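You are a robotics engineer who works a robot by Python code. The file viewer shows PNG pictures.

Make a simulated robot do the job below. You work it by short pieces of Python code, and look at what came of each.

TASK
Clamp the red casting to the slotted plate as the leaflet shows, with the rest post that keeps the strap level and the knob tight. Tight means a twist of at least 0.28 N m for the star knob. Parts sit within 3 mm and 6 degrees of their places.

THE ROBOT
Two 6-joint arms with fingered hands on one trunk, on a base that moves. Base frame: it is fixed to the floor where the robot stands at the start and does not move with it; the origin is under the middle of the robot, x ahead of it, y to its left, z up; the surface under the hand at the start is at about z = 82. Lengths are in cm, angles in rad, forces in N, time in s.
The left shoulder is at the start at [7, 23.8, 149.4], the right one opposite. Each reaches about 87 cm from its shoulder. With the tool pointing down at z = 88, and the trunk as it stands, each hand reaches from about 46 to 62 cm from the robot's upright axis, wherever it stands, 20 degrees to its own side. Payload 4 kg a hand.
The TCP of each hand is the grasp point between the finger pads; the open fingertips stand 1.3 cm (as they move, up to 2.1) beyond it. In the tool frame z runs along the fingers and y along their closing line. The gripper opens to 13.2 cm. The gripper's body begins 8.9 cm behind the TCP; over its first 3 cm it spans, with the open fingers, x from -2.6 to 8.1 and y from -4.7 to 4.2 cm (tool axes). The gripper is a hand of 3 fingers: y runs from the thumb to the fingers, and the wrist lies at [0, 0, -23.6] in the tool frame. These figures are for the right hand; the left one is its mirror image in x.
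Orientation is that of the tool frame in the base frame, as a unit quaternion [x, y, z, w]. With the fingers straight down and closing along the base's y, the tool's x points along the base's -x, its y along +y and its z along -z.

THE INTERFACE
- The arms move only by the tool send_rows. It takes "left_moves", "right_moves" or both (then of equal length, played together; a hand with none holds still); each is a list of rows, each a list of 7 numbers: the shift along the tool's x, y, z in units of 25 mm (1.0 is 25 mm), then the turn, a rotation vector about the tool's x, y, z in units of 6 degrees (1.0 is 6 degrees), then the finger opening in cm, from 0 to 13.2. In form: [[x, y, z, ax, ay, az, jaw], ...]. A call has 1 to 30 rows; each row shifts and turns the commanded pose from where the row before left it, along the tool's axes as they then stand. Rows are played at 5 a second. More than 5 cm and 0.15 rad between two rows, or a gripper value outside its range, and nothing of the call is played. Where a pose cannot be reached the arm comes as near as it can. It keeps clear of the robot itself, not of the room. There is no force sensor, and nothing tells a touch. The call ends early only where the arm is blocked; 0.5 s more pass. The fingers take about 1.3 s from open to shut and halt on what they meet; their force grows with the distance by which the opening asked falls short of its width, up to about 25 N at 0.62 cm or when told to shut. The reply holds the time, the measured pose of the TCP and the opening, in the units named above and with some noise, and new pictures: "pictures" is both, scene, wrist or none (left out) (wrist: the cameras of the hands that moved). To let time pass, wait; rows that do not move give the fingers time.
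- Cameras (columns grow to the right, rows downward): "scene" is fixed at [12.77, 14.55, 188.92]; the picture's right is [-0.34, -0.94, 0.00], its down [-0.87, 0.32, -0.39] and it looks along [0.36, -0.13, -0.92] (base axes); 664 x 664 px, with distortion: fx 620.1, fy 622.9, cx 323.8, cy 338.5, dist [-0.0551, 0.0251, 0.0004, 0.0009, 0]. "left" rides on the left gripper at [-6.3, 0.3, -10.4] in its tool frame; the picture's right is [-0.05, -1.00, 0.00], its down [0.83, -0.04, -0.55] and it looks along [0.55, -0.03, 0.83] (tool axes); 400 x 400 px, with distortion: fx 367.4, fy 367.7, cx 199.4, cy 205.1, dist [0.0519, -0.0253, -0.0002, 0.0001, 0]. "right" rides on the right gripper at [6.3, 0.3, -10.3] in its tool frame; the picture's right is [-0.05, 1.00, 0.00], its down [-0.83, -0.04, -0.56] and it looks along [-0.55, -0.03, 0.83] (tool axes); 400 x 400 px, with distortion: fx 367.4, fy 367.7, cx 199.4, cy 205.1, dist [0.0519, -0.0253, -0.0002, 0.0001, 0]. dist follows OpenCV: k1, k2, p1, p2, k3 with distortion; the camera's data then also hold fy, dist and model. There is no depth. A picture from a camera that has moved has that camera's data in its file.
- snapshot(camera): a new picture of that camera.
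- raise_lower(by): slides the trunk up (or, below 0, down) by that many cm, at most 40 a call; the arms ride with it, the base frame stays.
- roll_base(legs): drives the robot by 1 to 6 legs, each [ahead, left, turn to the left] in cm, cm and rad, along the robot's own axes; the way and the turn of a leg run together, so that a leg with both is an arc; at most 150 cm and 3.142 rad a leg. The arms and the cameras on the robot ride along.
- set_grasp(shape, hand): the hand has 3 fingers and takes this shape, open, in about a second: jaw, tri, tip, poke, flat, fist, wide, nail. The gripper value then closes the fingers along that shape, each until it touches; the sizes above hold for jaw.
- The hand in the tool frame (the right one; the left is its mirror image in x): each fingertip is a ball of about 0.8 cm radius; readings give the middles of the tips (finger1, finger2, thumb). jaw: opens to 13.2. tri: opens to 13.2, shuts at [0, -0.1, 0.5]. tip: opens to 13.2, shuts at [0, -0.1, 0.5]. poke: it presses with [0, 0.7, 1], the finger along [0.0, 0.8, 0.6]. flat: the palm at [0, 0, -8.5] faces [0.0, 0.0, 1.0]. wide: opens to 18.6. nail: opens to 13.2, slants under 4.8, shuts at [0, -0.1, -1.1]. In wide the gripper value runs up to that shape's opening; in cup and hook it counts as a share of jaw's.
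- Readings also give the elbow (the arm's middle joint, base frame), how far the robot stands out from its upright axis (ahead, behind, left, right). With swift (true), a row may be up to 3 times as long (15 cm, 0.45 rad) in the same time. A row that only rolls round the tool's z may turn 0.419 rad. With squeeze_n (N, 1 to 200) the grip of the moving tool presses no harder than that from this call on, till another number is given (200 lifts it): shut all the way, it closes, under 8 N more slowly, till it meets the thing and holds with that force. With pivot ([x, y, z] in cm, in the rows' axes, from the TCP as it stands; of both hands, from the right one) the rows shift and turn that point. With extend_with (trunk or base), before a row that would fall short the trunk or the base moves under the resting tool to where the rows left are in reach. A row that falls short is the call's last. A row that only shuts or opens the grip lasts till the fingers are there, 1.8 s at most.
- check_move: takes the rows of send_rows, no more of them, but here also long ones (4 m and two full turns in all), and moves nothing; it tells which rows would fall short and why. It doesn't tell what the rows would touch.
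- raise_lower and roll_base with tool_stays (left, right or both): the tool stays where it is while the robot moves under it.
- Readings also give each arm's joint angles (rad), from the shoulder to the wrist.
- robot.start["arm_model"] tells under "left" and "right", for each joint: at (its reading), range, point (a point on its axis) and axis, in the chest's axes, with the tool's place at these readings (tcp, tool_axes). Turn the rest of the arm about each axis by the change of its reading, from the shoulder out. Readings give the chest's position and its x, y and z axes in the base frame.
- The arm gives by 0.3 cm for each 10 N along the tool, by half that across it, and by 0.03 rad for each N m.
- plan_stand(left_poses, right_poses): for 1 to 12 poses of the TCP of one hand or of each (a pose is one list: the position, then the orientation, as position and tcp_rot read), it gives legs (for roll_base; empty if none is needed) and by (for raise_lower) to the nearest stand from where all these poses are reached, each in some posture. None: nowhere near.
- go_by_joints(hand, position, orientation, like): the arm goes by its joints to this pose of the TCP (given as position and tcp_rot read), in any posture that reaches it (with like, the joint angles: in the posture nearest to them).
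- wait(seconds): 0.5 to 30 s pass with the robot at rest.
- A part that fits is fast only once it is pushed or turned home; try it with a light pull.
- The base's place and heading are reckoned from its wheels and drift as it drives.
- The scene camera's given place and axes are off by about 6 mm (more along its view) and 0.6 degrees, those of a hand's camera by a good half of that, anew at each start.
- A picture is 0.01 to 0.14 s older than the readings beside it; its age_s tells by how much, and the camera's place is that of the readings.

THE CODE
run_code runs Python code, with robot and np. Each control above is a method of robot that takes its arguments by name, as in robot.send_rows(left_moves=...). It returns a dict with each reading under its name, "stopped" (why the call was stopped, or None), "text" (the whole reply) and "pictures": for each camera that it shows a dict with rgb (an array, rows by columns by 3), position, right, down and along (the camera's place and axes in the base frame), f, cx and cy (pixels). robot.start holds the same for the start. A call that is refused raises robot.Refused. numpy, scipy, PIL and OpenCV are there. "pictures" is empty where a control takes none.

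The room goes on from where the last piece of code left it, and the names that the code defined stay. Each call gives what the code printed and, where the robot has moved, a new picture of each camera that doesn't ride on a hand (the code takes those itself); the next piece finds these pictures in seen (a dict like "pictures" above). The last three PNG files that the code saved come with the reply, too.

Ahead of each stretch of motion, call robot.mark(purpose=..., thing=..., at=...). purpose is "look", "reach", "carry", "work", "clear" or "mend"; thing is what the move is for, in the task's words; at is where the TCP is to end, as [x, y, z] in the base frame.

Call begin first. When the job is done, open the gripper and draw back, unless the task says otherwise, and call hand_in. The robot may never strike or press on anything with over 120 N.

Request:
begin()

```text
The code runs in /workdir/runs/start0.
clock: 0.0
left_position: [58.81, 14.96, 111.26]
left_tcp_rot: [0.0, 1.0, 0.001, -0.002]
left_grip_width: 13.19
left_shape: jaw
left_fingertips: [[-1.21, 7.4, 0.52], [1.22, 7.42, 0.5], [-0.02, -7.44, 0.43]]
left_joint angles: [0.639, -0.204, 0.0, 1.311, -0.176, -1.953, 1.627]
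left_elbow: [28.09, 17.03, 125.79]
right_position: [54.07, -30.6, 109.74]
right_tcp_rot: [-0.001, 1.0, 0.001, -0.001]
right_grip_width: 13.18
right_shape: jaw
right_fingertips: [[1.18, 7.41, 0.5], [-1.16, 7.42, 0.51], [0.03, -7.44, 0.36]]
right_joint angles: [0.469, 0.19, 0.0, 1.543, 0.187, -2.009, -1.578]
right_elbow: [23.78, -29.83, 122.44]
trunk travel left (down, up): [-94.0, 0.0]
robot x, y, heading: [-0.01, -0.02, 0.002]
stands out: [67.5, 23.5, 30.2, 39.2]
chest position: [0.47, -0.06, 149.36]
chest axes: [[1.0, 0.0, -0.0031], [0.0, 1.0, 0.0005], [0.0031, -0.0005, 1.0]]
at 0 s; pictures: scene
```

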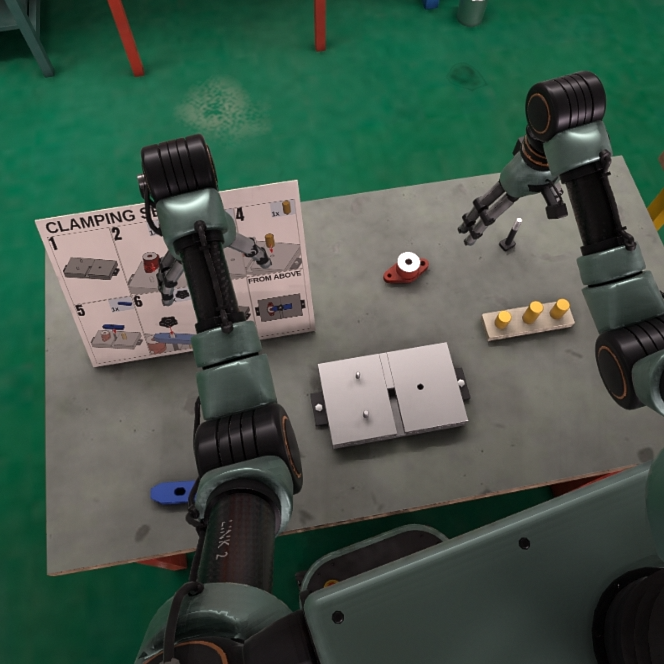

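```python
from PIL import Image
import cv2, json
print(robot.start.keys())
print(json.dumps(robot.start['arm_model'],default=str)[:3000])
pics={}
for c in ['scene','left','right']:
    r=robot.snapshot(camera=c)
    p=r['pictures'][c]; pics[c]=p
    print(c,{k:v for k,v in p.items() if k!='rgb'})
Image.fromarray(pics['left']['rgb']).resize((1000,1000),Image.LANCZOS).save('l.png')
Image.fromarray(pics['right']['rgb']).resize((1000,1000),Image.LANCZOS).save('r.png')
Image.fromarray(pics['scene']['rgb']).crop((20,160,340,390)).resize((1280,920),Image.LANCZOS).save('s.png')
```

```text
dict_keys(['stopped', 'text', 'clock', 'left_position', 'left_tcp_rot', 'left_grip_width', 'left_shape', 'left_fingertips', 'left_joint angles', 'left_elbow', 'right_position', 'right_tcp_rot', 'right_grip_width', 'right_shape', 'right_fingertips', 'right_joint angles', 'right_elbow', 'trunk travel left (down, up)', 'robot x, y, heading', 'stands out', 'chest position', 'chest axes', 'pictures', 'arm_model'])
{"left": {"at": [0.63862, -0.20473, 0.0, 1.31127, -0.17698, -1.9525, 1.62717], "range": [[-1.15192, 2.96706], [-0.40143, 2.56563], [0.0, 0.0], [0.03491, 2.51327], [-2.86234, 2.86234], [-2.00713, 2.00713], [-3.00197, 3.00197]], "point": [[6.54, 16.87, 0.06], [6.54, 23.85, 0.05], [12.18, 21.89, -7.49], [27.72, 17.31, -23.3], [38.14, 16.2, -22.21], [57.97, 15.09, -14.12], [58.0, 15.08, -19.62]], "axis": [[0.0, -1.0, 0.0005], [0.8011, 0.0003, 0.5986], [0.0, 0.0, 0.0], [-0.1217, -0.979, 0.1634], [-0.9246, 0.052, -0.3773], [-0.0563, -0.9984, 0.0003], [-0.0051, 0.0006, 1.0]], "slides": [false, false, false, false, false, false, false], "tcp": [58.09, 15.07, -37.76], "tool_axes": [[-1.0, -0.0001, -0.0051], [-0.0001, 1.0, -0.0006], [0.0051, -0.0006, -1.0]]}, "right": {"at": [0.4688, 0.19024, 0.0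, 1.542, 0.18762, -2.00957, -1.5769], "range": [[-1.15192, 2.96706], [-0.40143, 2.56563], [0.0, 0.0], [0.03491, 2.51327], [-2.86234, 2.86234], [-2.00713, 2.00713], [-3.00197, 3.00197]], "point": [[6.54, -16.71, 0.07], [6.54, -23.69, 0.08], [10.83, -25.51, -8.33], [23.51, -29.76, -26.6], [33.89, -30.38, -24.92], [53.26, -30.5, -15.71], [53.29, -30.5, -21.21]], "axis": [[0.0, -1.0, 0.0005], [-0.8907, -0.0002, -0.4546], [0.0, 0.0, 0.0], [-0.086, -0.9819, 0.169], [0.9032, -0.0052, 0.4293], [-0.006, -1.0, 0.0006], [0.005, -0.0006, -1.0]], "slides": [false, false, false, false, false, false, false], "tcp": [53.38, -30.51, -39.34], "tool_axes": [[-1.0, -0.0001, -0.005], [-0.0001, 1.0, -0.0006], [0.005, -0.0006, -1.0]]}}
scene {'position': array([ 12.77,  14.55, 188.92]), 'right': array([-0.3422, -0.9396,  0.    ]), 'down': array([-0.8659,  0.3153, -0.3883]), 'along': array([ 0.3649, -0.1329, -0.9215]), 'f': 620.1, 'cx': 323.8, 'cy': 338.5, 'fy': 622.9, 'dist': array([-0.0551,  0.0251,  0.0004,  0.0009,  0.    ]), 'model': 'radial', 'age_s': 0.108}
left {'position': array([ 65.01,  15.35, 121.53]), 'right': array([ 0.0512, -0.9986, -0.0013]), 'down': array([-0.8306, -0.0433,  0.5551]), 'along': array([-0.5545, -0.0274, -0.8318]), 'f': 367.4, 'cx': 199.4, 'cy': 205.1, 'fy': 367.7, 'dist': array([ 0.0519, -0.0253, -0.0002,  0.0001,  0.    ]), 'model': 'radial', 'age_s': 0.104}
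right {'position': array([ 47.54, -30.3 , 120.11]), 'right': array([5.210e-02, 9.987e-01, 6.000e-04]), 'down': array([ 0.8319, -0.0437,  0.5531]), 'along': array([ 0.5524, -0.0283, -0.8331]), 'f': 367.4, 'cx': 199.4, 'cy': 205.1, 'fy': 367.7, 'dist': array([ 0.0519, -0.0253, -0.0002,  0.0001,  0.    ]), 'model': 'radial', 'age_s': 0.103}
at 0 s; pictures: l.png, r.png, s.png
```

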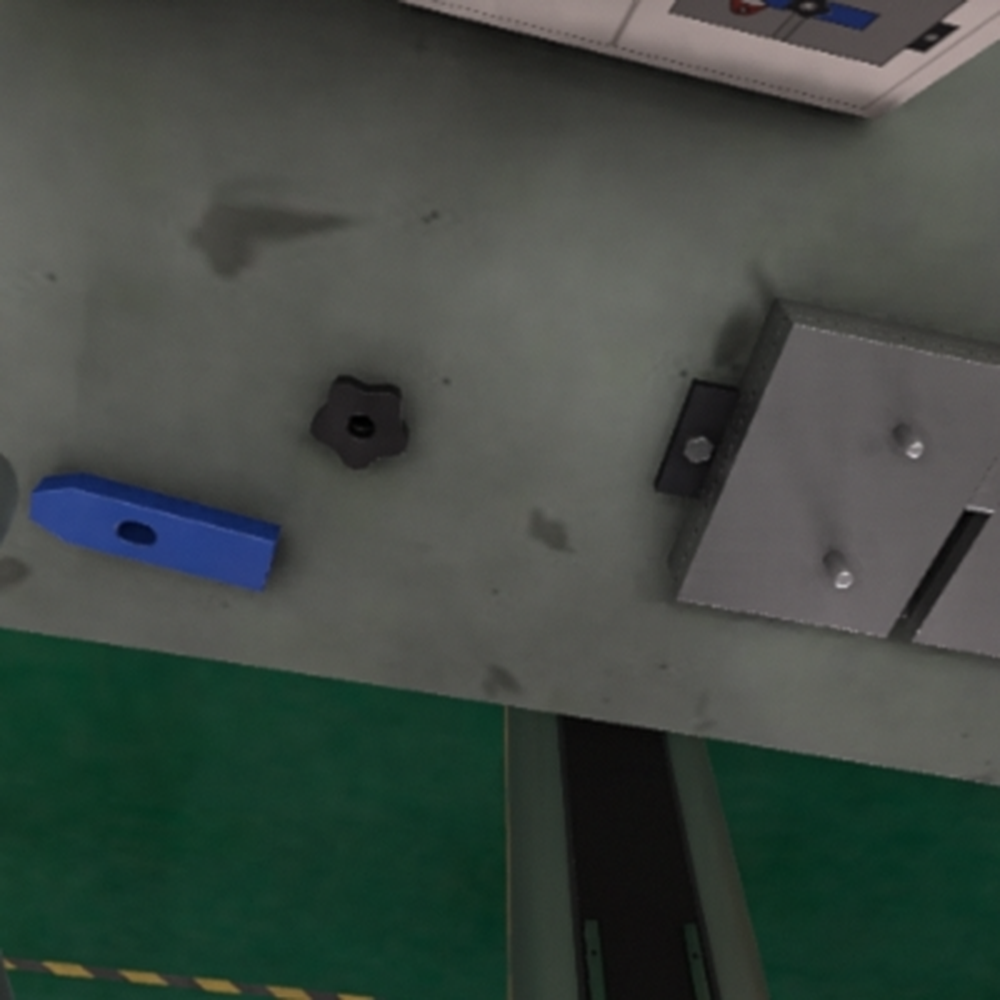

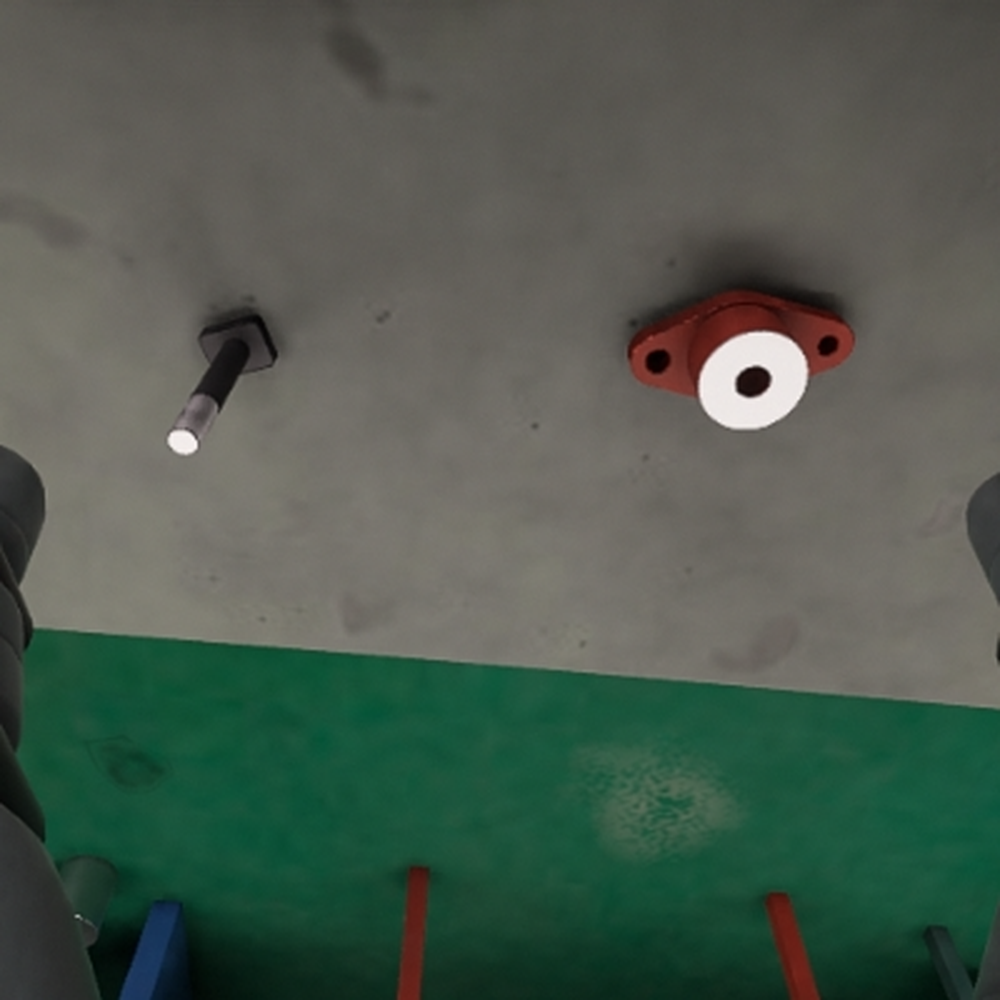

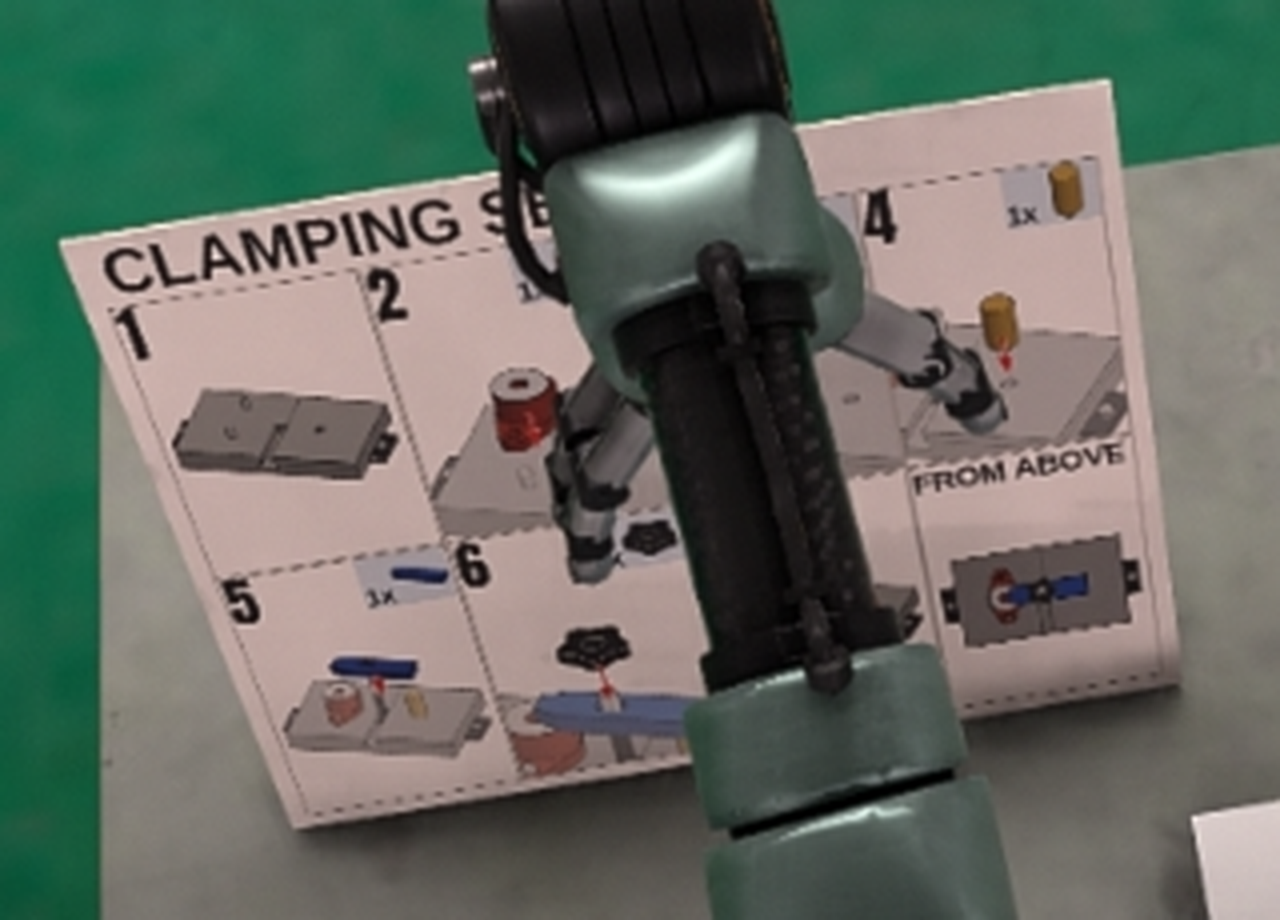

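```python
from scipy.spatial.transform import Rotation as Rot
np.set_printoptions(precision=2,suppress=True,linewidth=160)
def Kd(p):
    return np.array([[p['f'],0,p['cx']],[0,p.get('fy',p['f']),p['cy']],[0,0,1.]]),np.array(p['dist'],float)
def Rc(p):
    M=np.array([p['right'],p['down'],p['along']],float).T
    u,s,vt=np.linalg.svd(M); return u@vt
def ray(p,uv):
    K,d=Kd(p)
    n=cv2.undistortPoints(np.array([[uv]],float),K,d)[0,0]
    v=Rc(p)@np.array([n[0],n[1],1.]); return np.array(p['position'],float),v/np.linalg.norm(v)
def onz(p,uv,z):
    o,v=ray(p,uv); return o+v*(z-o[2])/v[2]
def proj(p,X):
    K,d=Kd(p); X=np.atleast_2d(np.array(X,float))
    Y=(X-np.array(p['position']))@Rc(p)
    return cv2.projectPoints(Y,np.zeros(3),np.zeros(3),K,d)[0][:,0].squeeze()
def tri(obs):
    A=np.zeros((3,3));b=np.zeros(3);rs=[]
    for p,uv in obs:
        o,v=ray(p,uv);M=np.eye(3)-np.outer(v,v);A+=M;b+=M@o;rs.append((o,M))
    X=np.linalg.solve(A,b)
    return X,[round(float(np.linalg.norm(M@(X-o))),2) for o,M in rs]
def crop(p,box,name,s=None,grid=True,gain=1.0,marks=None):
    x0,y0,x1,y1=box
    if s is None: s=max(1,int(1000/max(x1-x0,y1-y0)))
    im=np.clip(p['rgb'][y0:y1,x0:x1].astype(float)*gain,0,255).astype(np.uint8)
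    im=cv2.resize(im,None,fx=s,fy=s,interpolation=cv2.INTER_CUBIC)
    im=np.ascontiguousarray(im)
    if grid:
        st=10 if (x1-x0)<=160 else (20 if (x1-x0)<=300 else 50)
        for x in range((x0//st+1)*st,x1,st):
            X=int((x-x0+.5)*s); cv2.line(im,(X,0),(X,10),(255,255,0),1); cv2.putText(im,str(x),(X-12,22),0,0.4,(255,255,0),1)
        for y in range((y0//st+1)*st,y1,st):
            Y=int((y-y0+.5)*s); cv2.line(im,(0,Y),(10,Y),(255,255,0),1); cv2.putText(im,str(y),(12,Y+4),0,0.4,(255,255,0),1)
    if marks is not None:
        for u,v in np.atleast_2d(marks):
            cv2.circle(im,(int((u-x0+.5)*s),int((v-y0+.5)*s)),2,(0,255,0),-1)
    Image.fromarray(im).save(name); return im
P0=dict(pics)
S=P0['scene']
for n,uv,z in [('cast',(406,271),82),('bolt',(507,246),82),('post1',(503,324),84),('post3',(560,312),84),('pin1',(358,377),85),('pin2',(366,414),85),('hole',(420,386),85),('strap',(178,492),83.5),('leafL',(94,366),82),('leafR',(315,331),82),('edge',(48,575),82),('edge',(640,465),82)]:
    print(n,onz(S,uv,z))
print('knob',onz(P0['left'],(144,170),84))
crop(S,(300,325,480,465),'a.png',s=6)
crop(S,(370,200,590,350),'b.png',s=5)
```

```text
cast [ 63.04 -20.93  82.  ]
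bolt [ 61.38 -42.28  82.  ]
post1 [ 45.64 -32.92  84.  ]
post3 [ 44.17 -44.21  84.  ]
pin1 [44.92 -3.61 85.  ]
pin2 [38.15 -2.47 85.  ]
hole [ 39.61 -13.28  85.  ]
strap [36.72 31.92 83.5 ]
leafL [64.51 41.   82.  ]
leafR [57.1   0.16 82.  ]
edge [31.28 55.89 82.  ]
edge [ 13.83 -44.54  82.  ]
knob [44.51 20.74 84.  ]
at 0 s; pictures: a.png, b.png
```

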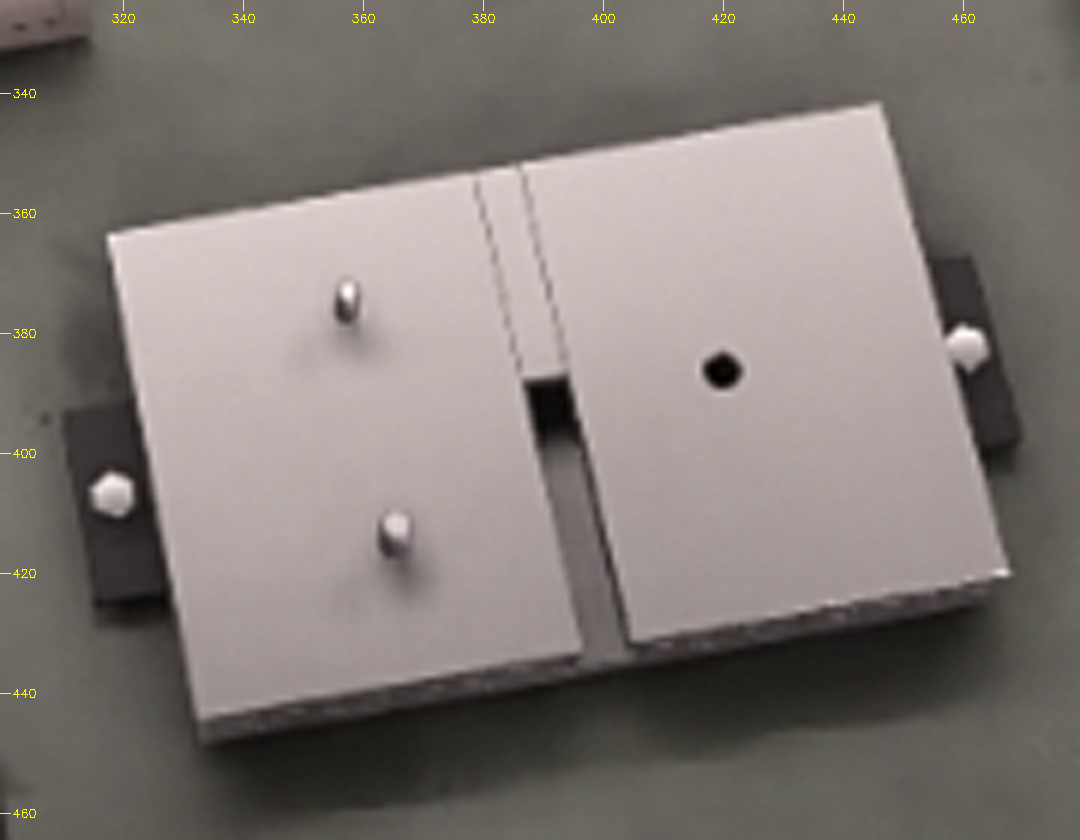

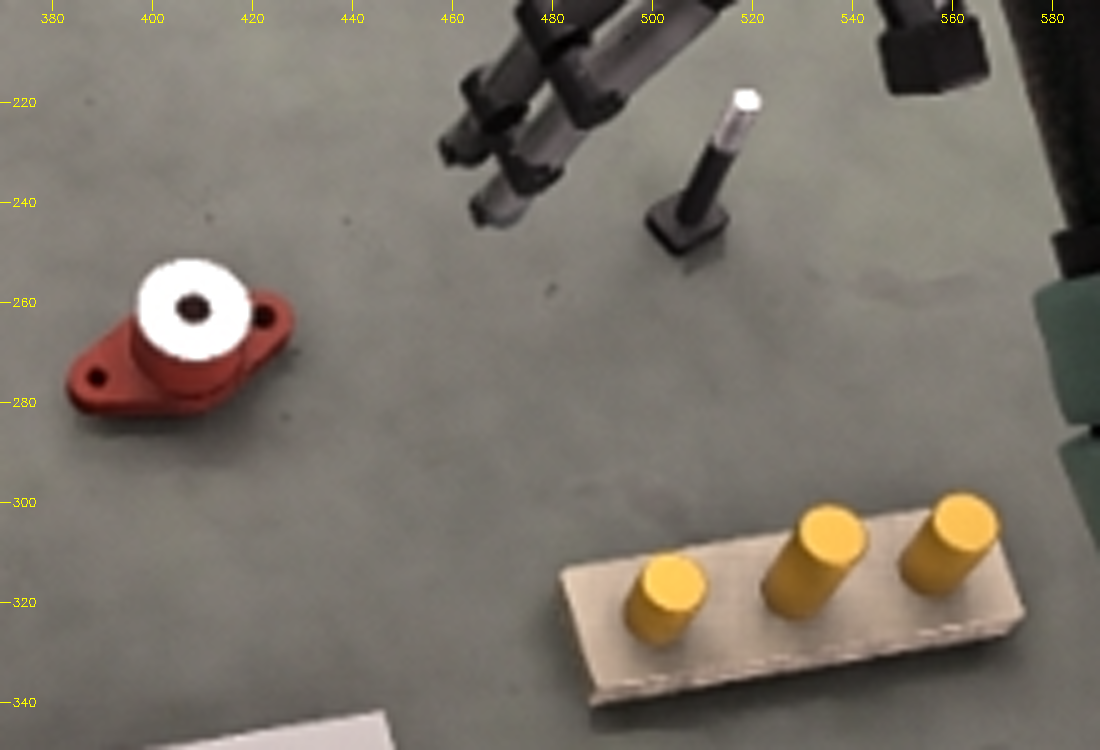

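```python
from scipy.optimize import least_squares
AM=robot.start['arm_model']
def fk(h,q,chest=None,axes=None,allp=False):
    m=AM[h]; R=np.eye(3); t=np.zeros(3); pts=[]
    for i in range(7):
        a=np.array(m['axis'][i],float); p=np.array(m['point'][i],float)
        pts.append(R@p+t)
        if np.linalg.norm(a)<1e-6: continue
        Ri=Rot.from_rotvec(a/np.linalg.norm(a)*(q[i]-m['at'][i])).as_matrix()
        t=R@(p-Ri@p)+t; R=R@Ri
    tcp=R@np.array(m['tcp'])+t; T=R@np.array(m['tool_axes']).T
    c=np.array([0.47,-0.06,149.36]) if chest is None else np.array(chest)
    A=np.array(robot.start['chest axes']).T if axes is None else axes
    if allp: return [A@p+c for p in pts]+[A@tcp+c]
    return A@tcp+c,A@T
for h in ['left','right']:
    print(fk(h,robot.start[h+'_joint angles']),robot.start[h+'_position'])
def Rdown(yaw):  # yaw deg about base z from the start orientation
    return Rot.from_euler('z',yaw,degrees=True).as_matrix()@np.diag([-1.,1,-1])
def ik(h,pos,R,q0=None,chest=None,axes=None):
    m=AM[h]; idx=[0,1,3,4,5,6]
    lo=np.array([m['range'][i][0] for i in idx]);hi=np.array([m['range'][i][1] for i in idx])
    q0=np.array(m['at'] if q0 is None else q0,float)
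    def f(x):
        q=np.zeros(7);q[idx]=x;p,T=fk(h,q,chest,axes)
        return np.r_[p-pos,20*Rot.from_matrix(T@R.T).as_rotvec()]
    s=least_squares(f,np.clip(q0[idx],lo+1e-3,hi-1e-3),bounds=(lo,hi),max_nfev=60)
    q=np.zeros(7);q[idx]=s.x
    return q,np.linalg.norm(s.fun)
for h,pos in [('right',(63,-21,85)),('right',(61,-42,88)),('right',(45,-38,87)),('right',(41.5,-3,88)),('right',(41.5,-3,96)),('right',(30,-6,89)),('right',(40,-13,89)),('left',(37,31,83)),('left',(37,31,100)),('left',(44.5,20.7,83.5)),('left',(41,-8,91)),('left',(41,-8,98))]:
    print(h,pos,*ik(h,np.array(pos,float),Rdown(0)))
```

```text
(array([ 58.44,  15.05, 111.43]), array([[-1.,  0.,  0.],
       [ 0.,  1., -0.],
       [-0., -0., -1.]])) [58.81, 14.96, 111.26]
(array([ 53.76, -30.55, 109.88]), array([[-1., -0.,  0.],
       [-0.,  1., -0.],
       [-0., -0., -1.]])) [54.07, -30.6, 109.74]
right (63, -21, 85) [ 0.82 -0.04  0.    0.19 -0.03 -0.88 -1.53] 4.047815926688366
right (61, -42, 88) [ 0.84  0.27  0.    0.19  0.2  -0.95 -1.87] 3.2729450702936607
right (45, -38, 87) [ 0.17  0.31  0.    1.18  0.31 -1.37 -1.69] 2.7660533600940376e-12
right (41.5, -3, 88) [ 0.12 -0.4   0.    1.2  -0.33 -1.38 -1.44] 2.1559904708424824
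right (41.5, -3, 96) [ 0.11 -0.4   0.    1.47 -0.25 -1.66 -1.52] 4.455732325347475
right (30, -6, 89) [-0.29 -0.4   0.    1.66 -0.26 -1.42 -1.63] 3.7686910102553397
right (40, -13, 89) [-0.04 -0.29  0.    1.5  -0.29 -1.47 -1.55] 5.545648131929696e-14
left (37, 31, 83) [-0.08  0.18  0.    1.39  0.18 -1.31  1.54] 1.8030502624440445e-14
left (37, 31, 100) [-0.14  0.33  0.    1.97  0.33 -1.81  1.7 ] 1.149588948593958e-12
left (44.5, 20.7, 83.5) [ 0.15 -0.06  0.    1.15 -0.07 -1.31  1.6 ] 6.005562089352669e-13
left (41, -8, 91) [ 0.42 -0.4   0.    0.75 -0.08 -1.37  1.8 ] 8.559538471433763
left (41, -8, 98) [ 0.35 -0.4   0.    1.09 -0.01 -1.66  1.75] 10.645380040451197
at 0 s; pictures: none, as the robot has not moved
```

```python
import time
t=time.time()
for dz in [0,-10]:
  for z in [86,97]:
    print('trunk',dz,'z',z,' y from 8 to -48 step 4')
    for x in range(68,22,-5):
        row=''
        for y in range(8,-52,-4):
            q,e=ik('right',np.array([x,y,z],float),Rdown(0),q0=[0.3,0,0,1.2,0,-1.4,-1.57],chest=[0.47,-0.06,149.36+dz])
            row+=' #' if e<0.05 else (' +' if e<1.5 else ' .')
        print(x,row)
print(time.time()-t)
```

```text
trunk 0 z 86  y from 8 to -48 step 4
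68  . . . . . . . . . . . . . . .
63  . . . . . . . . . . . . . . .
58  . . . . . + + + + + + + . . .
53  . . + # # # # # # # # # # + +
48  . . + # # # # # # # # # # # #
43  . . . + # # # # # # # # # # #
38  . . . . # # # # # # # # # # #
33  . . . . + # # # # # # # # # #
28  . . . . . # # # # # # # # # #
23  . . . . . + # # # # # # # # #
trunk 0 z 97  y from 8 to -48 step 4
68  . . . . . . . . . . . . . . .
63  . . . + + + # # # # # + + . .
58  . . # # # # # # # # # # # # #
53  . . . + # # # # # # # # # # #
48  . . . . # # # # # # # # # # #
43  . . . . . # # # # # # # # # #
38  . . . . . + # # # # # # # # #
33  . . . . . . # # # # # # # # #
28  . . . . . . + # # # # # # # #
23  . . . . . . + # # # # # # # +
trunk -10 z 86  y from 8 to -48 step 4
68  . . . . . . . . . . . . . . .
63  . . . . + + # # # # # + + . .
58  . . # # # # # # # # # # # # #
53  . . . # # # # # # # # # # # #
48  . . . . # # # # # # # # # # #
43  . . . . + # # # # # # # # # #
38  . . . . . + # # # # # # # # #
33  . . . . . . # # # # # # # # #
28  . . . . . . + # # # # # # # #
23  . . . . . . + # # # # # # # #
trunk -10 z 97  y from 8 to -48 step 4
68  . . . . + + + # # # + + + . .
63  . . # # # # # # # # # # # # #
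58  . . . + # # # # # # # # # # #
53  . . . . + # # # # # # # # # #
48  . . . . . # # + + + # # # # #
43  . . . . . + + + + + # # # # #
38  . . . . . . + + . + # # # # #
33  . . . . . . + + + + # # # + +
28  . . . . . . . # + # # # + . .
23  . . . . . . . + + + # . . . .
45.09492611885071
at 0 s; pictures: none, as the robot has not moved
```

```python
ST=dict(robot.start)
LOG=[]   # all pictures with the readings
def upd(r):
    for k,v in r.items():
        if k not in('pictures','text'): ST[k]=v
    if r.get('stopped'): print('STOPPED:',r['stopped'])
    return r
def pose(h): return np.array(ST[h+'_position'],float),Rot.from_quat(ST[h+'_tcp_rot']).as_matrix()
def yawof(R): 
    return np.degrees(np.arctan2(-R[0,1],R[1,1]))
def show(h):
    p,R=pose(h); print(h,p,'yaw %.1f'%yawof(R),'z-axis',np.round(R[:,2],3).tolist(),'grip',ST[h+'_grip_width'],'q',ST[h+'_joint angles'],'t',ST['clock'])
JAW={'left':13.2,'right':13.2}
def to_rows(p0,R0,poses):
    rows=[];p,R=p0,R0
    for (p1,R1,j) in poses:
        d=R.T@(p1-p)/2.5; w=Rot.from_matrix(R.T@R1).as_rotvec()/np.radians(6)
        rows.append([float(x) for x in np.r_[d,w,j]]); p,R=p1,R1
    return rows
def path(p0,R0,j0,wps,v=3.5,w=0.13,blend=2,ease=True):
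    # wps: (pos,R,jaw[,v]); time-parametrised polyline, smoothed
    P=[np.array(p0,float)];Rs=[R0];J=[j0];T=[0.]
    for wp in wps:
        p,R,j=np.array(wp[0],float),wp[1],wp[2]; vv=wp[3] if len(wp)>3 else v
        dt=max(np.linalg.norm(p-P[-1])/vv,np.linalg.norm(Rot.from_matrix(Rs[-1].T@R).as_rotvec())/w,1e-3)
        P.append(p);Rs.append(R);J.append(j);T.append(T[-1]+dt)
    from scipy.spatial.transform import Slerp
    sl=Slerp(T,Rot.from_matrix(np.array(Rs))); P=np.array(P)
    b=blend if ease else 0
    n=max(1,int(np.ceil(T[-1]+b)))
    out=[]
    for i in range(1,n+1):
        t=i*(T[-1]+b)/n
        ts=np.clip(t-np.linspace(0,b,9),0,T[-1])
        p=np.array([np.interp(ts,T,P[:,k]).mean() for k in range(3)])
        out.append((p,sl(ts).mean().as_matrix(),float(np.interp(ts,T,J).mean())))
    return out
def snap(c):
    r=upd(robot.snapshot(camera=c)); p=r['pictures'][c]; 
    p['st']={k:v for k,v in ST.items() if k not in('arm_model','pictures','text')}; p['cam']=c
    LOG.append(p); return p
def move(h,wps,v=3.5,w=0.13,blend=2,check=False,start=None,**kw):
    p0,R0=pose(h) if start is None else start
    ps=path(p0,R0,JAW[h],wps,v,w,blend)
    rows=to_rows(p0,R0,ps)
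    if check:
        print(len(rows),robot.check_move(**{h+'_moves':rows[:30]})['text']); return
    for i in range(0,len(rows),30):
        r=upd(robot.send_rows(**{h+'_moves':rows[i:i+30]},**kw))
        if r.get('stopped'): print(r['text']); break
    JAW[h]=rows[-1][6]; show(h); return r
for c in P0: 
    P0[c]['st']={k:v for k,v in ST.items() if k not in('arm_model','pictures','text')}; P0[c]['cam']=c; LOG.append(P0[c])
move('left',[((38,31,104),Rdown(-100),8)],check=True)
robot.mark(purpose='look',thing='leaflet (left hand waits above the strap)',at=[38,31,104])
r=move('left',[((38,31,104),Rdown(-100),8)])
print(r['text'])
S1=snap('scene');L1=snap('left')
crop(S1,(25,170,325,375),'a.png',s=5,grid=False)
crop(L1,(0,0,400,400),'b.png',s=2)
```

```text
16 left hand would fall short: row 5, 6, 8, 10 (row 5: joint 5 at its end (1 is at the shoulder); short by 1.0 cm and 0.07 rad; another posture of the arm reaches the last pose; with extend_with the robot looks for a place from which the rows are in reach)
left fingertips at the last pose, as now bent (base frame): [[44.9, 28.6, 103.5], [45.3, 30.9, 103.5], [30.5, 32.3, 103.5]]
left [ 53.72  19.02 109.36] yaw -25.5 z-axis [0.002, -0.002, -1.0] grip 11.54 q [0.45, -0.134, 0.0, 1.573, -0.134, -2.018, 1.126] t 2.1
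clock: 2.1
left_position: [53.72, 19.02, 109.36]
left_tcp_rot: [0.221, 0.975, -0.001, 0.001]
left_grip_width: 11.54
left_shape: jaw
left_fingertips: [[-1.24, 6.61, 0.48], [1.19, 6.66, 0.48], [-0.08, -6.76, 0.43]]
left_joint angles: [0.45, -0.134, 0.0, 1.573, -0.134, -2.018, 1.126]
left_elbow: [23.66, 19.31, 122.19]
left hand out of reach, approached as far as the arm can: row 5 (row 5: joint 5 at its end (1 is at the shoulder); short by 1.0 cm and 0.052 rad)
right_position: [54.09, -30.6, 109.73]
right_tcp_rot: [-0.001, 1.0, 0.001, -0.001]
right_grip_width: 13.18
right_shape: jaw
right_fingertips: [[1.18, 7.41, 0.5], [-1.16, 7.42, 0.51], [0.03, -7.44, 0.36]]
right_joint angles: [0.471, 0.19, 0.0, 1.538, 0.188, -2.009, -1.578]
right_elbow: [24.09, -29.93, 122.89]
left joints allow a turn about the tool's z of: [4.014, -1.745]
trunk travel left (down, up): [-94.0, 0.0]
robot x, y, heading: [-0.01, -0.02, 0.002]
stands out: [62.1, 23.5, 29.9, 39.2]
chest position: [0.43, -0.03, 149.36]
chest axes: [[1.0, 0.0, -0.0028], [0.0, 1.0, 0.0004], [0.0028, -0.0004, 1.0]]
at 2 s; pictures: scene, a.png, b.png
```

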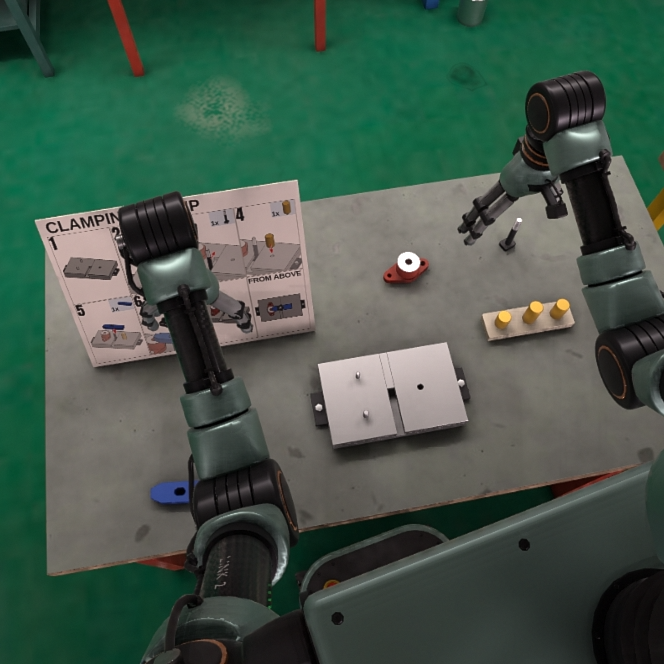

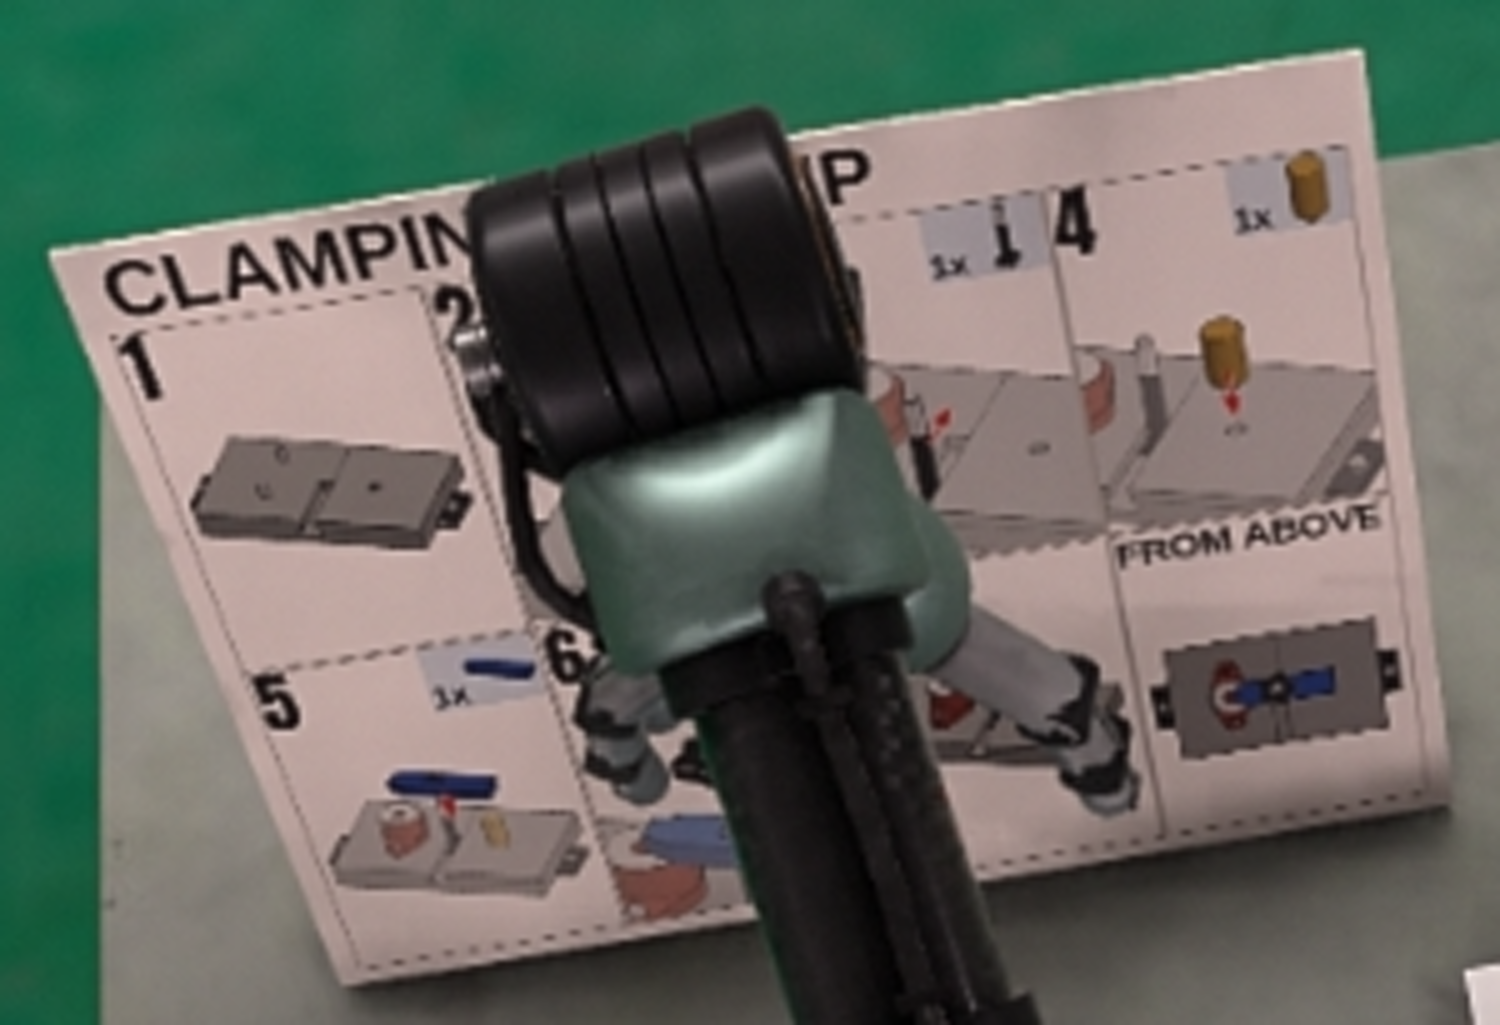

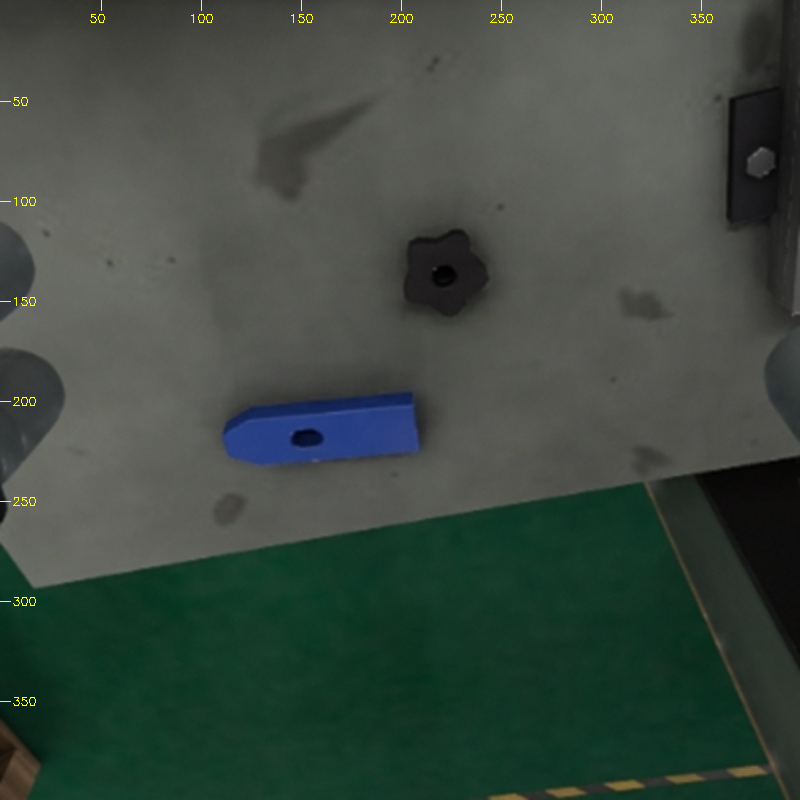

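```python
def move(h,wps,v=3.5,w=0.13,blend=2,check=False,start=None,force=False,**kw):
    p0,R0=pose(h) if start is None else start
    ps=path(p0,R0,JAW[h],wps,v,w,blend)
    rows=to_rows(p0,R0,ps)
    txt=robot.check_move(**{h+'_moves':rows[:30]})['text']
    if check or ('fall short' in txt and not force):
        print('NOT MOVED',len(rows),txt)
        if not check: raise RuntimeError('short')
        return
    for i in range(0,len(rows),30):
        r=upd(robot.send_rows(**{h+'_moves':rows[i:i+30]},**kw))
        if r.get('stopped') or 'out of reach' in r['text']: print(r['text']); break
    JAW[h]=rows[-1][6]; show(h); return r
JAW['left']=11.5
robot.mark(purpose='look',thing='leaflet (left hand waits above the strap)',at=[37,31,99])
r=move('left',[((48.5,23,104),Rdown(-50),10),((37,31,99),Rdown(-100),8)])
S1=snap('scene');L2=snap('left')
crop(S1,(25,170,325,375),'a.png',s=5,grid=False)
crop(L2,(0,0,400,400),'b.png',s=2)
```

```text
left [36.84 30.98 99.08] yaw -99.5 z-axis [0.003, 0.003, -1.0] grip 7.98 q [-0.157, 0.316, 0.0, 1.962, 0.316, -1.778, -0.047] t 5.7
at 6 s; pictures: scene, a.png, b.png
```

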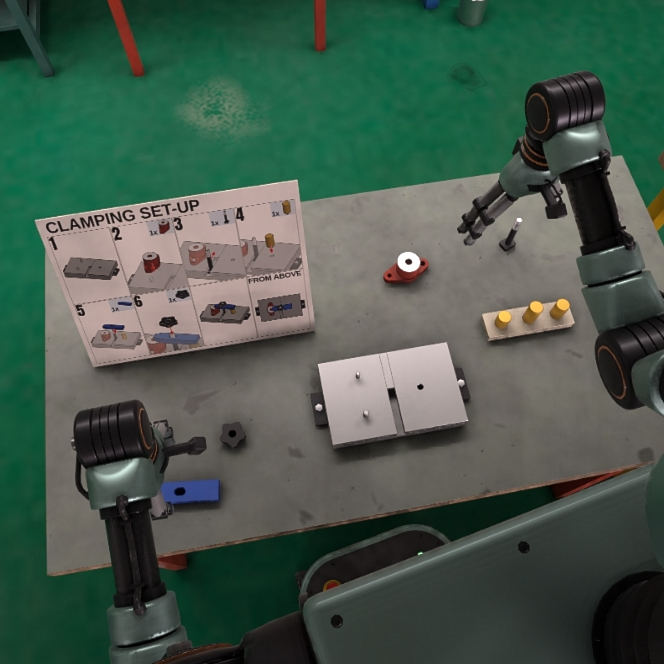

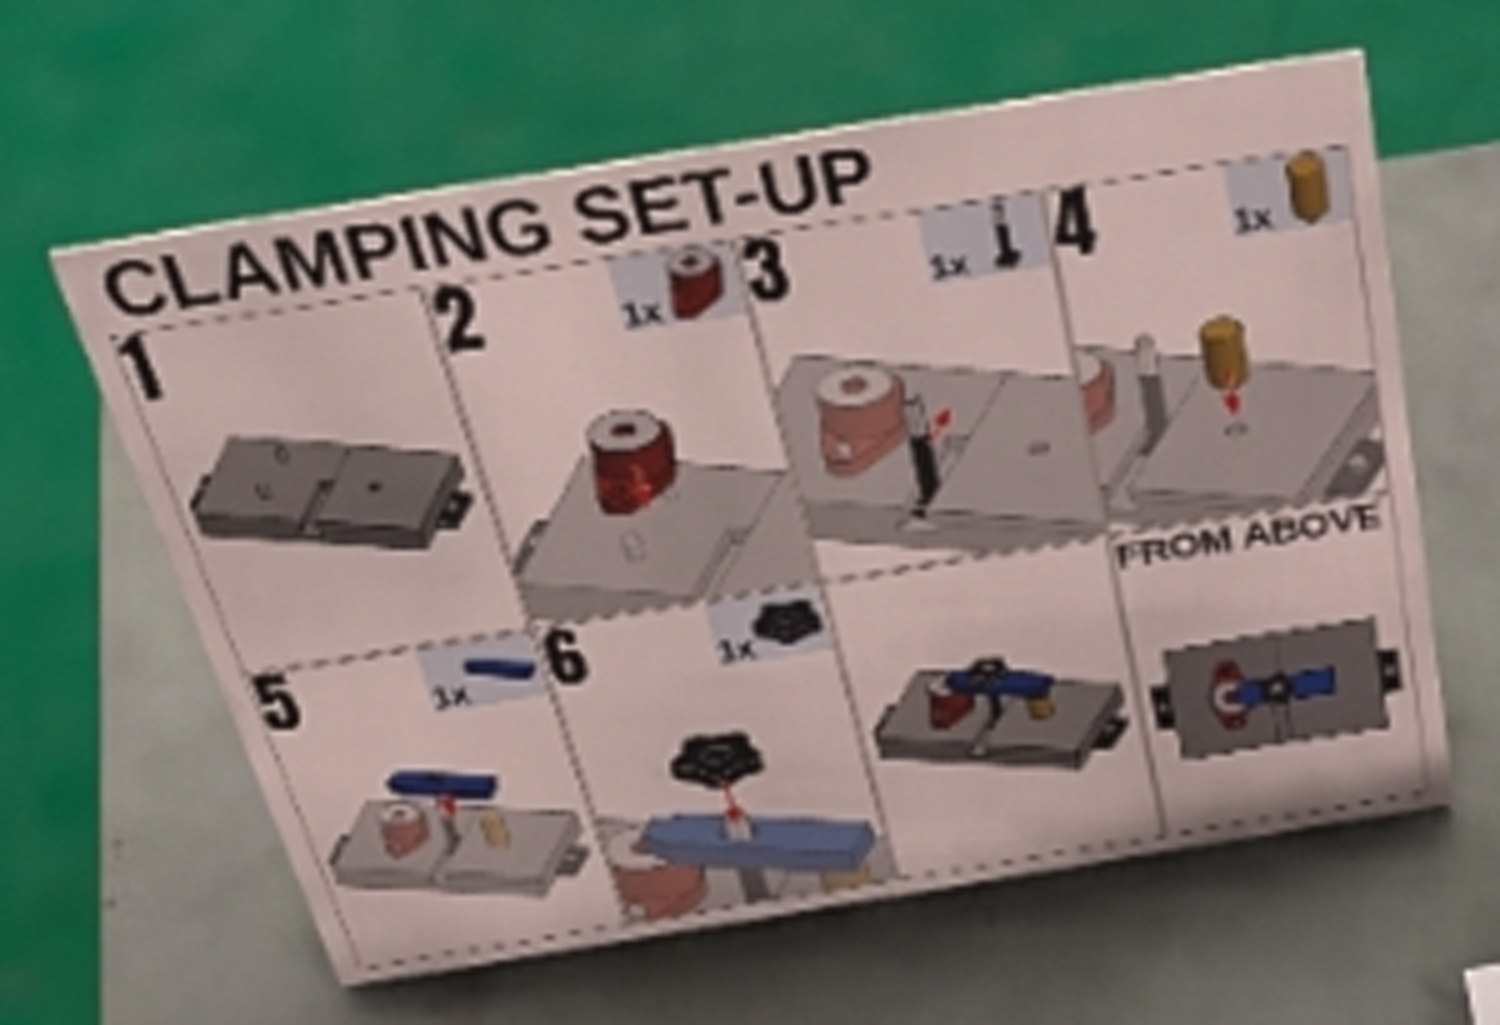

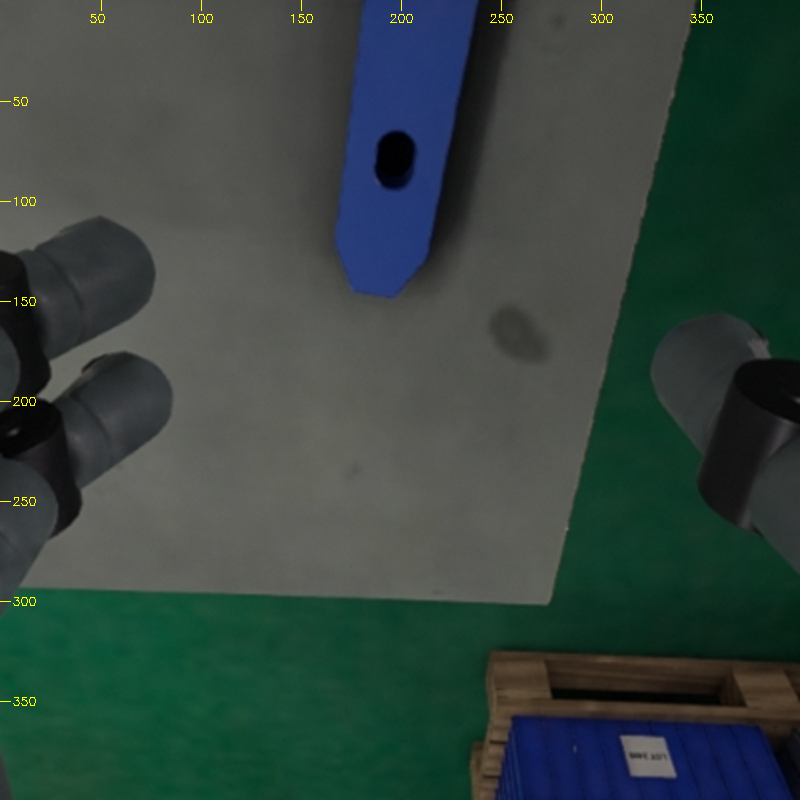

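```python
def snapavg(c,n=6):
    ps=[]
    for i in range(n):
        r=upd(robot.snapshot(camera=c)); ps.append((r['pictures'][c],dict(r)))
    p=dict(ps[-1][0]); p['rgb']=np.mean([q['rgb'].astype(float) for q,_ in ps],0).round().astype(np.uint8)
    for k in['position','right','down','along']: p[k]=np.mean([q[k] for q,_ in ps],0)
    st={k:v for k,v in ST.items() if k not in('arm_model','pictures','text')}
    for h in['left','right']:
        st[h+'_position']=np.mean([r[h+'_position'] for _,r in ps],0)
        st[h+'_tcp_rot']=Rot.from_quat([r[h+'_tcp_rot'] for _,r in ps]).mean().as_quat()
        ST[h+'_position']=st[h+'_position'];ST[h+'_tcp_rot']=st[h+'_tcp_rot']
    p['st']=st;p['cam']=c;LOG.append(p)
    p['spread']=np.std([r['right_position'] for _,r in ps],0)
    return p
S1=snapavg('scene',8);R1=snapavg('right',8);print(S1['spread'],ST['clock'])
src=np.float32([[35,220],[298,180],[315,331],[94,366]]);dst=np.float32([[0,0],[1600,0],[1600,1000],[0,1000]])
Image.fromarray(cv2.warpPerspective(S1['rgb'],cv2.getPerspectiveTransform(src,dst),(1600,1000),flags=cv2.INTER_LANCZOS4)).save('a.png')
crop(R1,(240,100,360,190),'b.png',s=10,gain=1.3)
crop(R1,(55,110,135,195),'c.png',s=11,gain=1.5)
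```

```text
Traceback (most recent call last):
  File "code7", line 16, in <module>
    S1=snapavg('scene',8);R1=snapavg('right',8);print(S1['spread'],ST['clock'])
  File "code7", line 10, in snapavg
    st[h+'_position']=np.mean([r[h+'_position'] for _,r in ps],0)
                               ~^^^^^^^^^^^^^^^
KeyError: 'left_position'
at 6 s; pictures: none, as the robot has not moved
```

```python
r=robot.snapshot(camera='right');print(r.keys(),r['text'])
def snapavg(c,n=6):
    ps=[robot.snapshot(camera=c)['pictures'][c] for i in range(n)]
    p=dict(ps[-1]); p['rgb']=np.mean([q['rgb'].astype(float) for q in ps],0).round().astype(np.uint8)
    for k in['position','right','down','along']: p[k]=np.mean([q[k] for q in ps],0)
    p['st']={k:v for k,v in ST.items() if k not in('arm_model','pictures','text')};p['cam']=c;LOG.append(p)
    p['spread']=np.std([q['position'] for q in ps],0)
    return p
S1=snapavg('scene',8);R1=snapavg('right',8);print(S1['spread'],R1['spread'],R1['position'],P0['right']['position'],S1['position'],S1['along'])
src=np.float32([[35,220],[298,180],[315,331],[94,366]]);dst=np.float32([[0,0],[1600,0],[1600,1000],[0,1000]])
Image.fromarray(cv2.warpPerspective(S1['rgb'],cv2.getPerspectiveTransform(src,dst),(1600,1000),flags=cv2.INTER_LANCZOS4)).save('a.png')
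crop(R1,(240,100,360,190),'b.png',s=10,gain=1.3)
crop(R1,(55,110,135,195),'c.png',s=11,gain=1.5)
```

```text
dict_keys(['stopped', 'text', 'taken', 'pictures']) taken
[0. 0. 0.] [0. 0. 0.] [ 47.58 -30.25 120.12] [ 47.54 -30.3  120.11] [ 12.77  14.55 188.92] [ 0.36 -0.13 -0.92]
at 6 s; pictures: a.png, b.png, c.png
```

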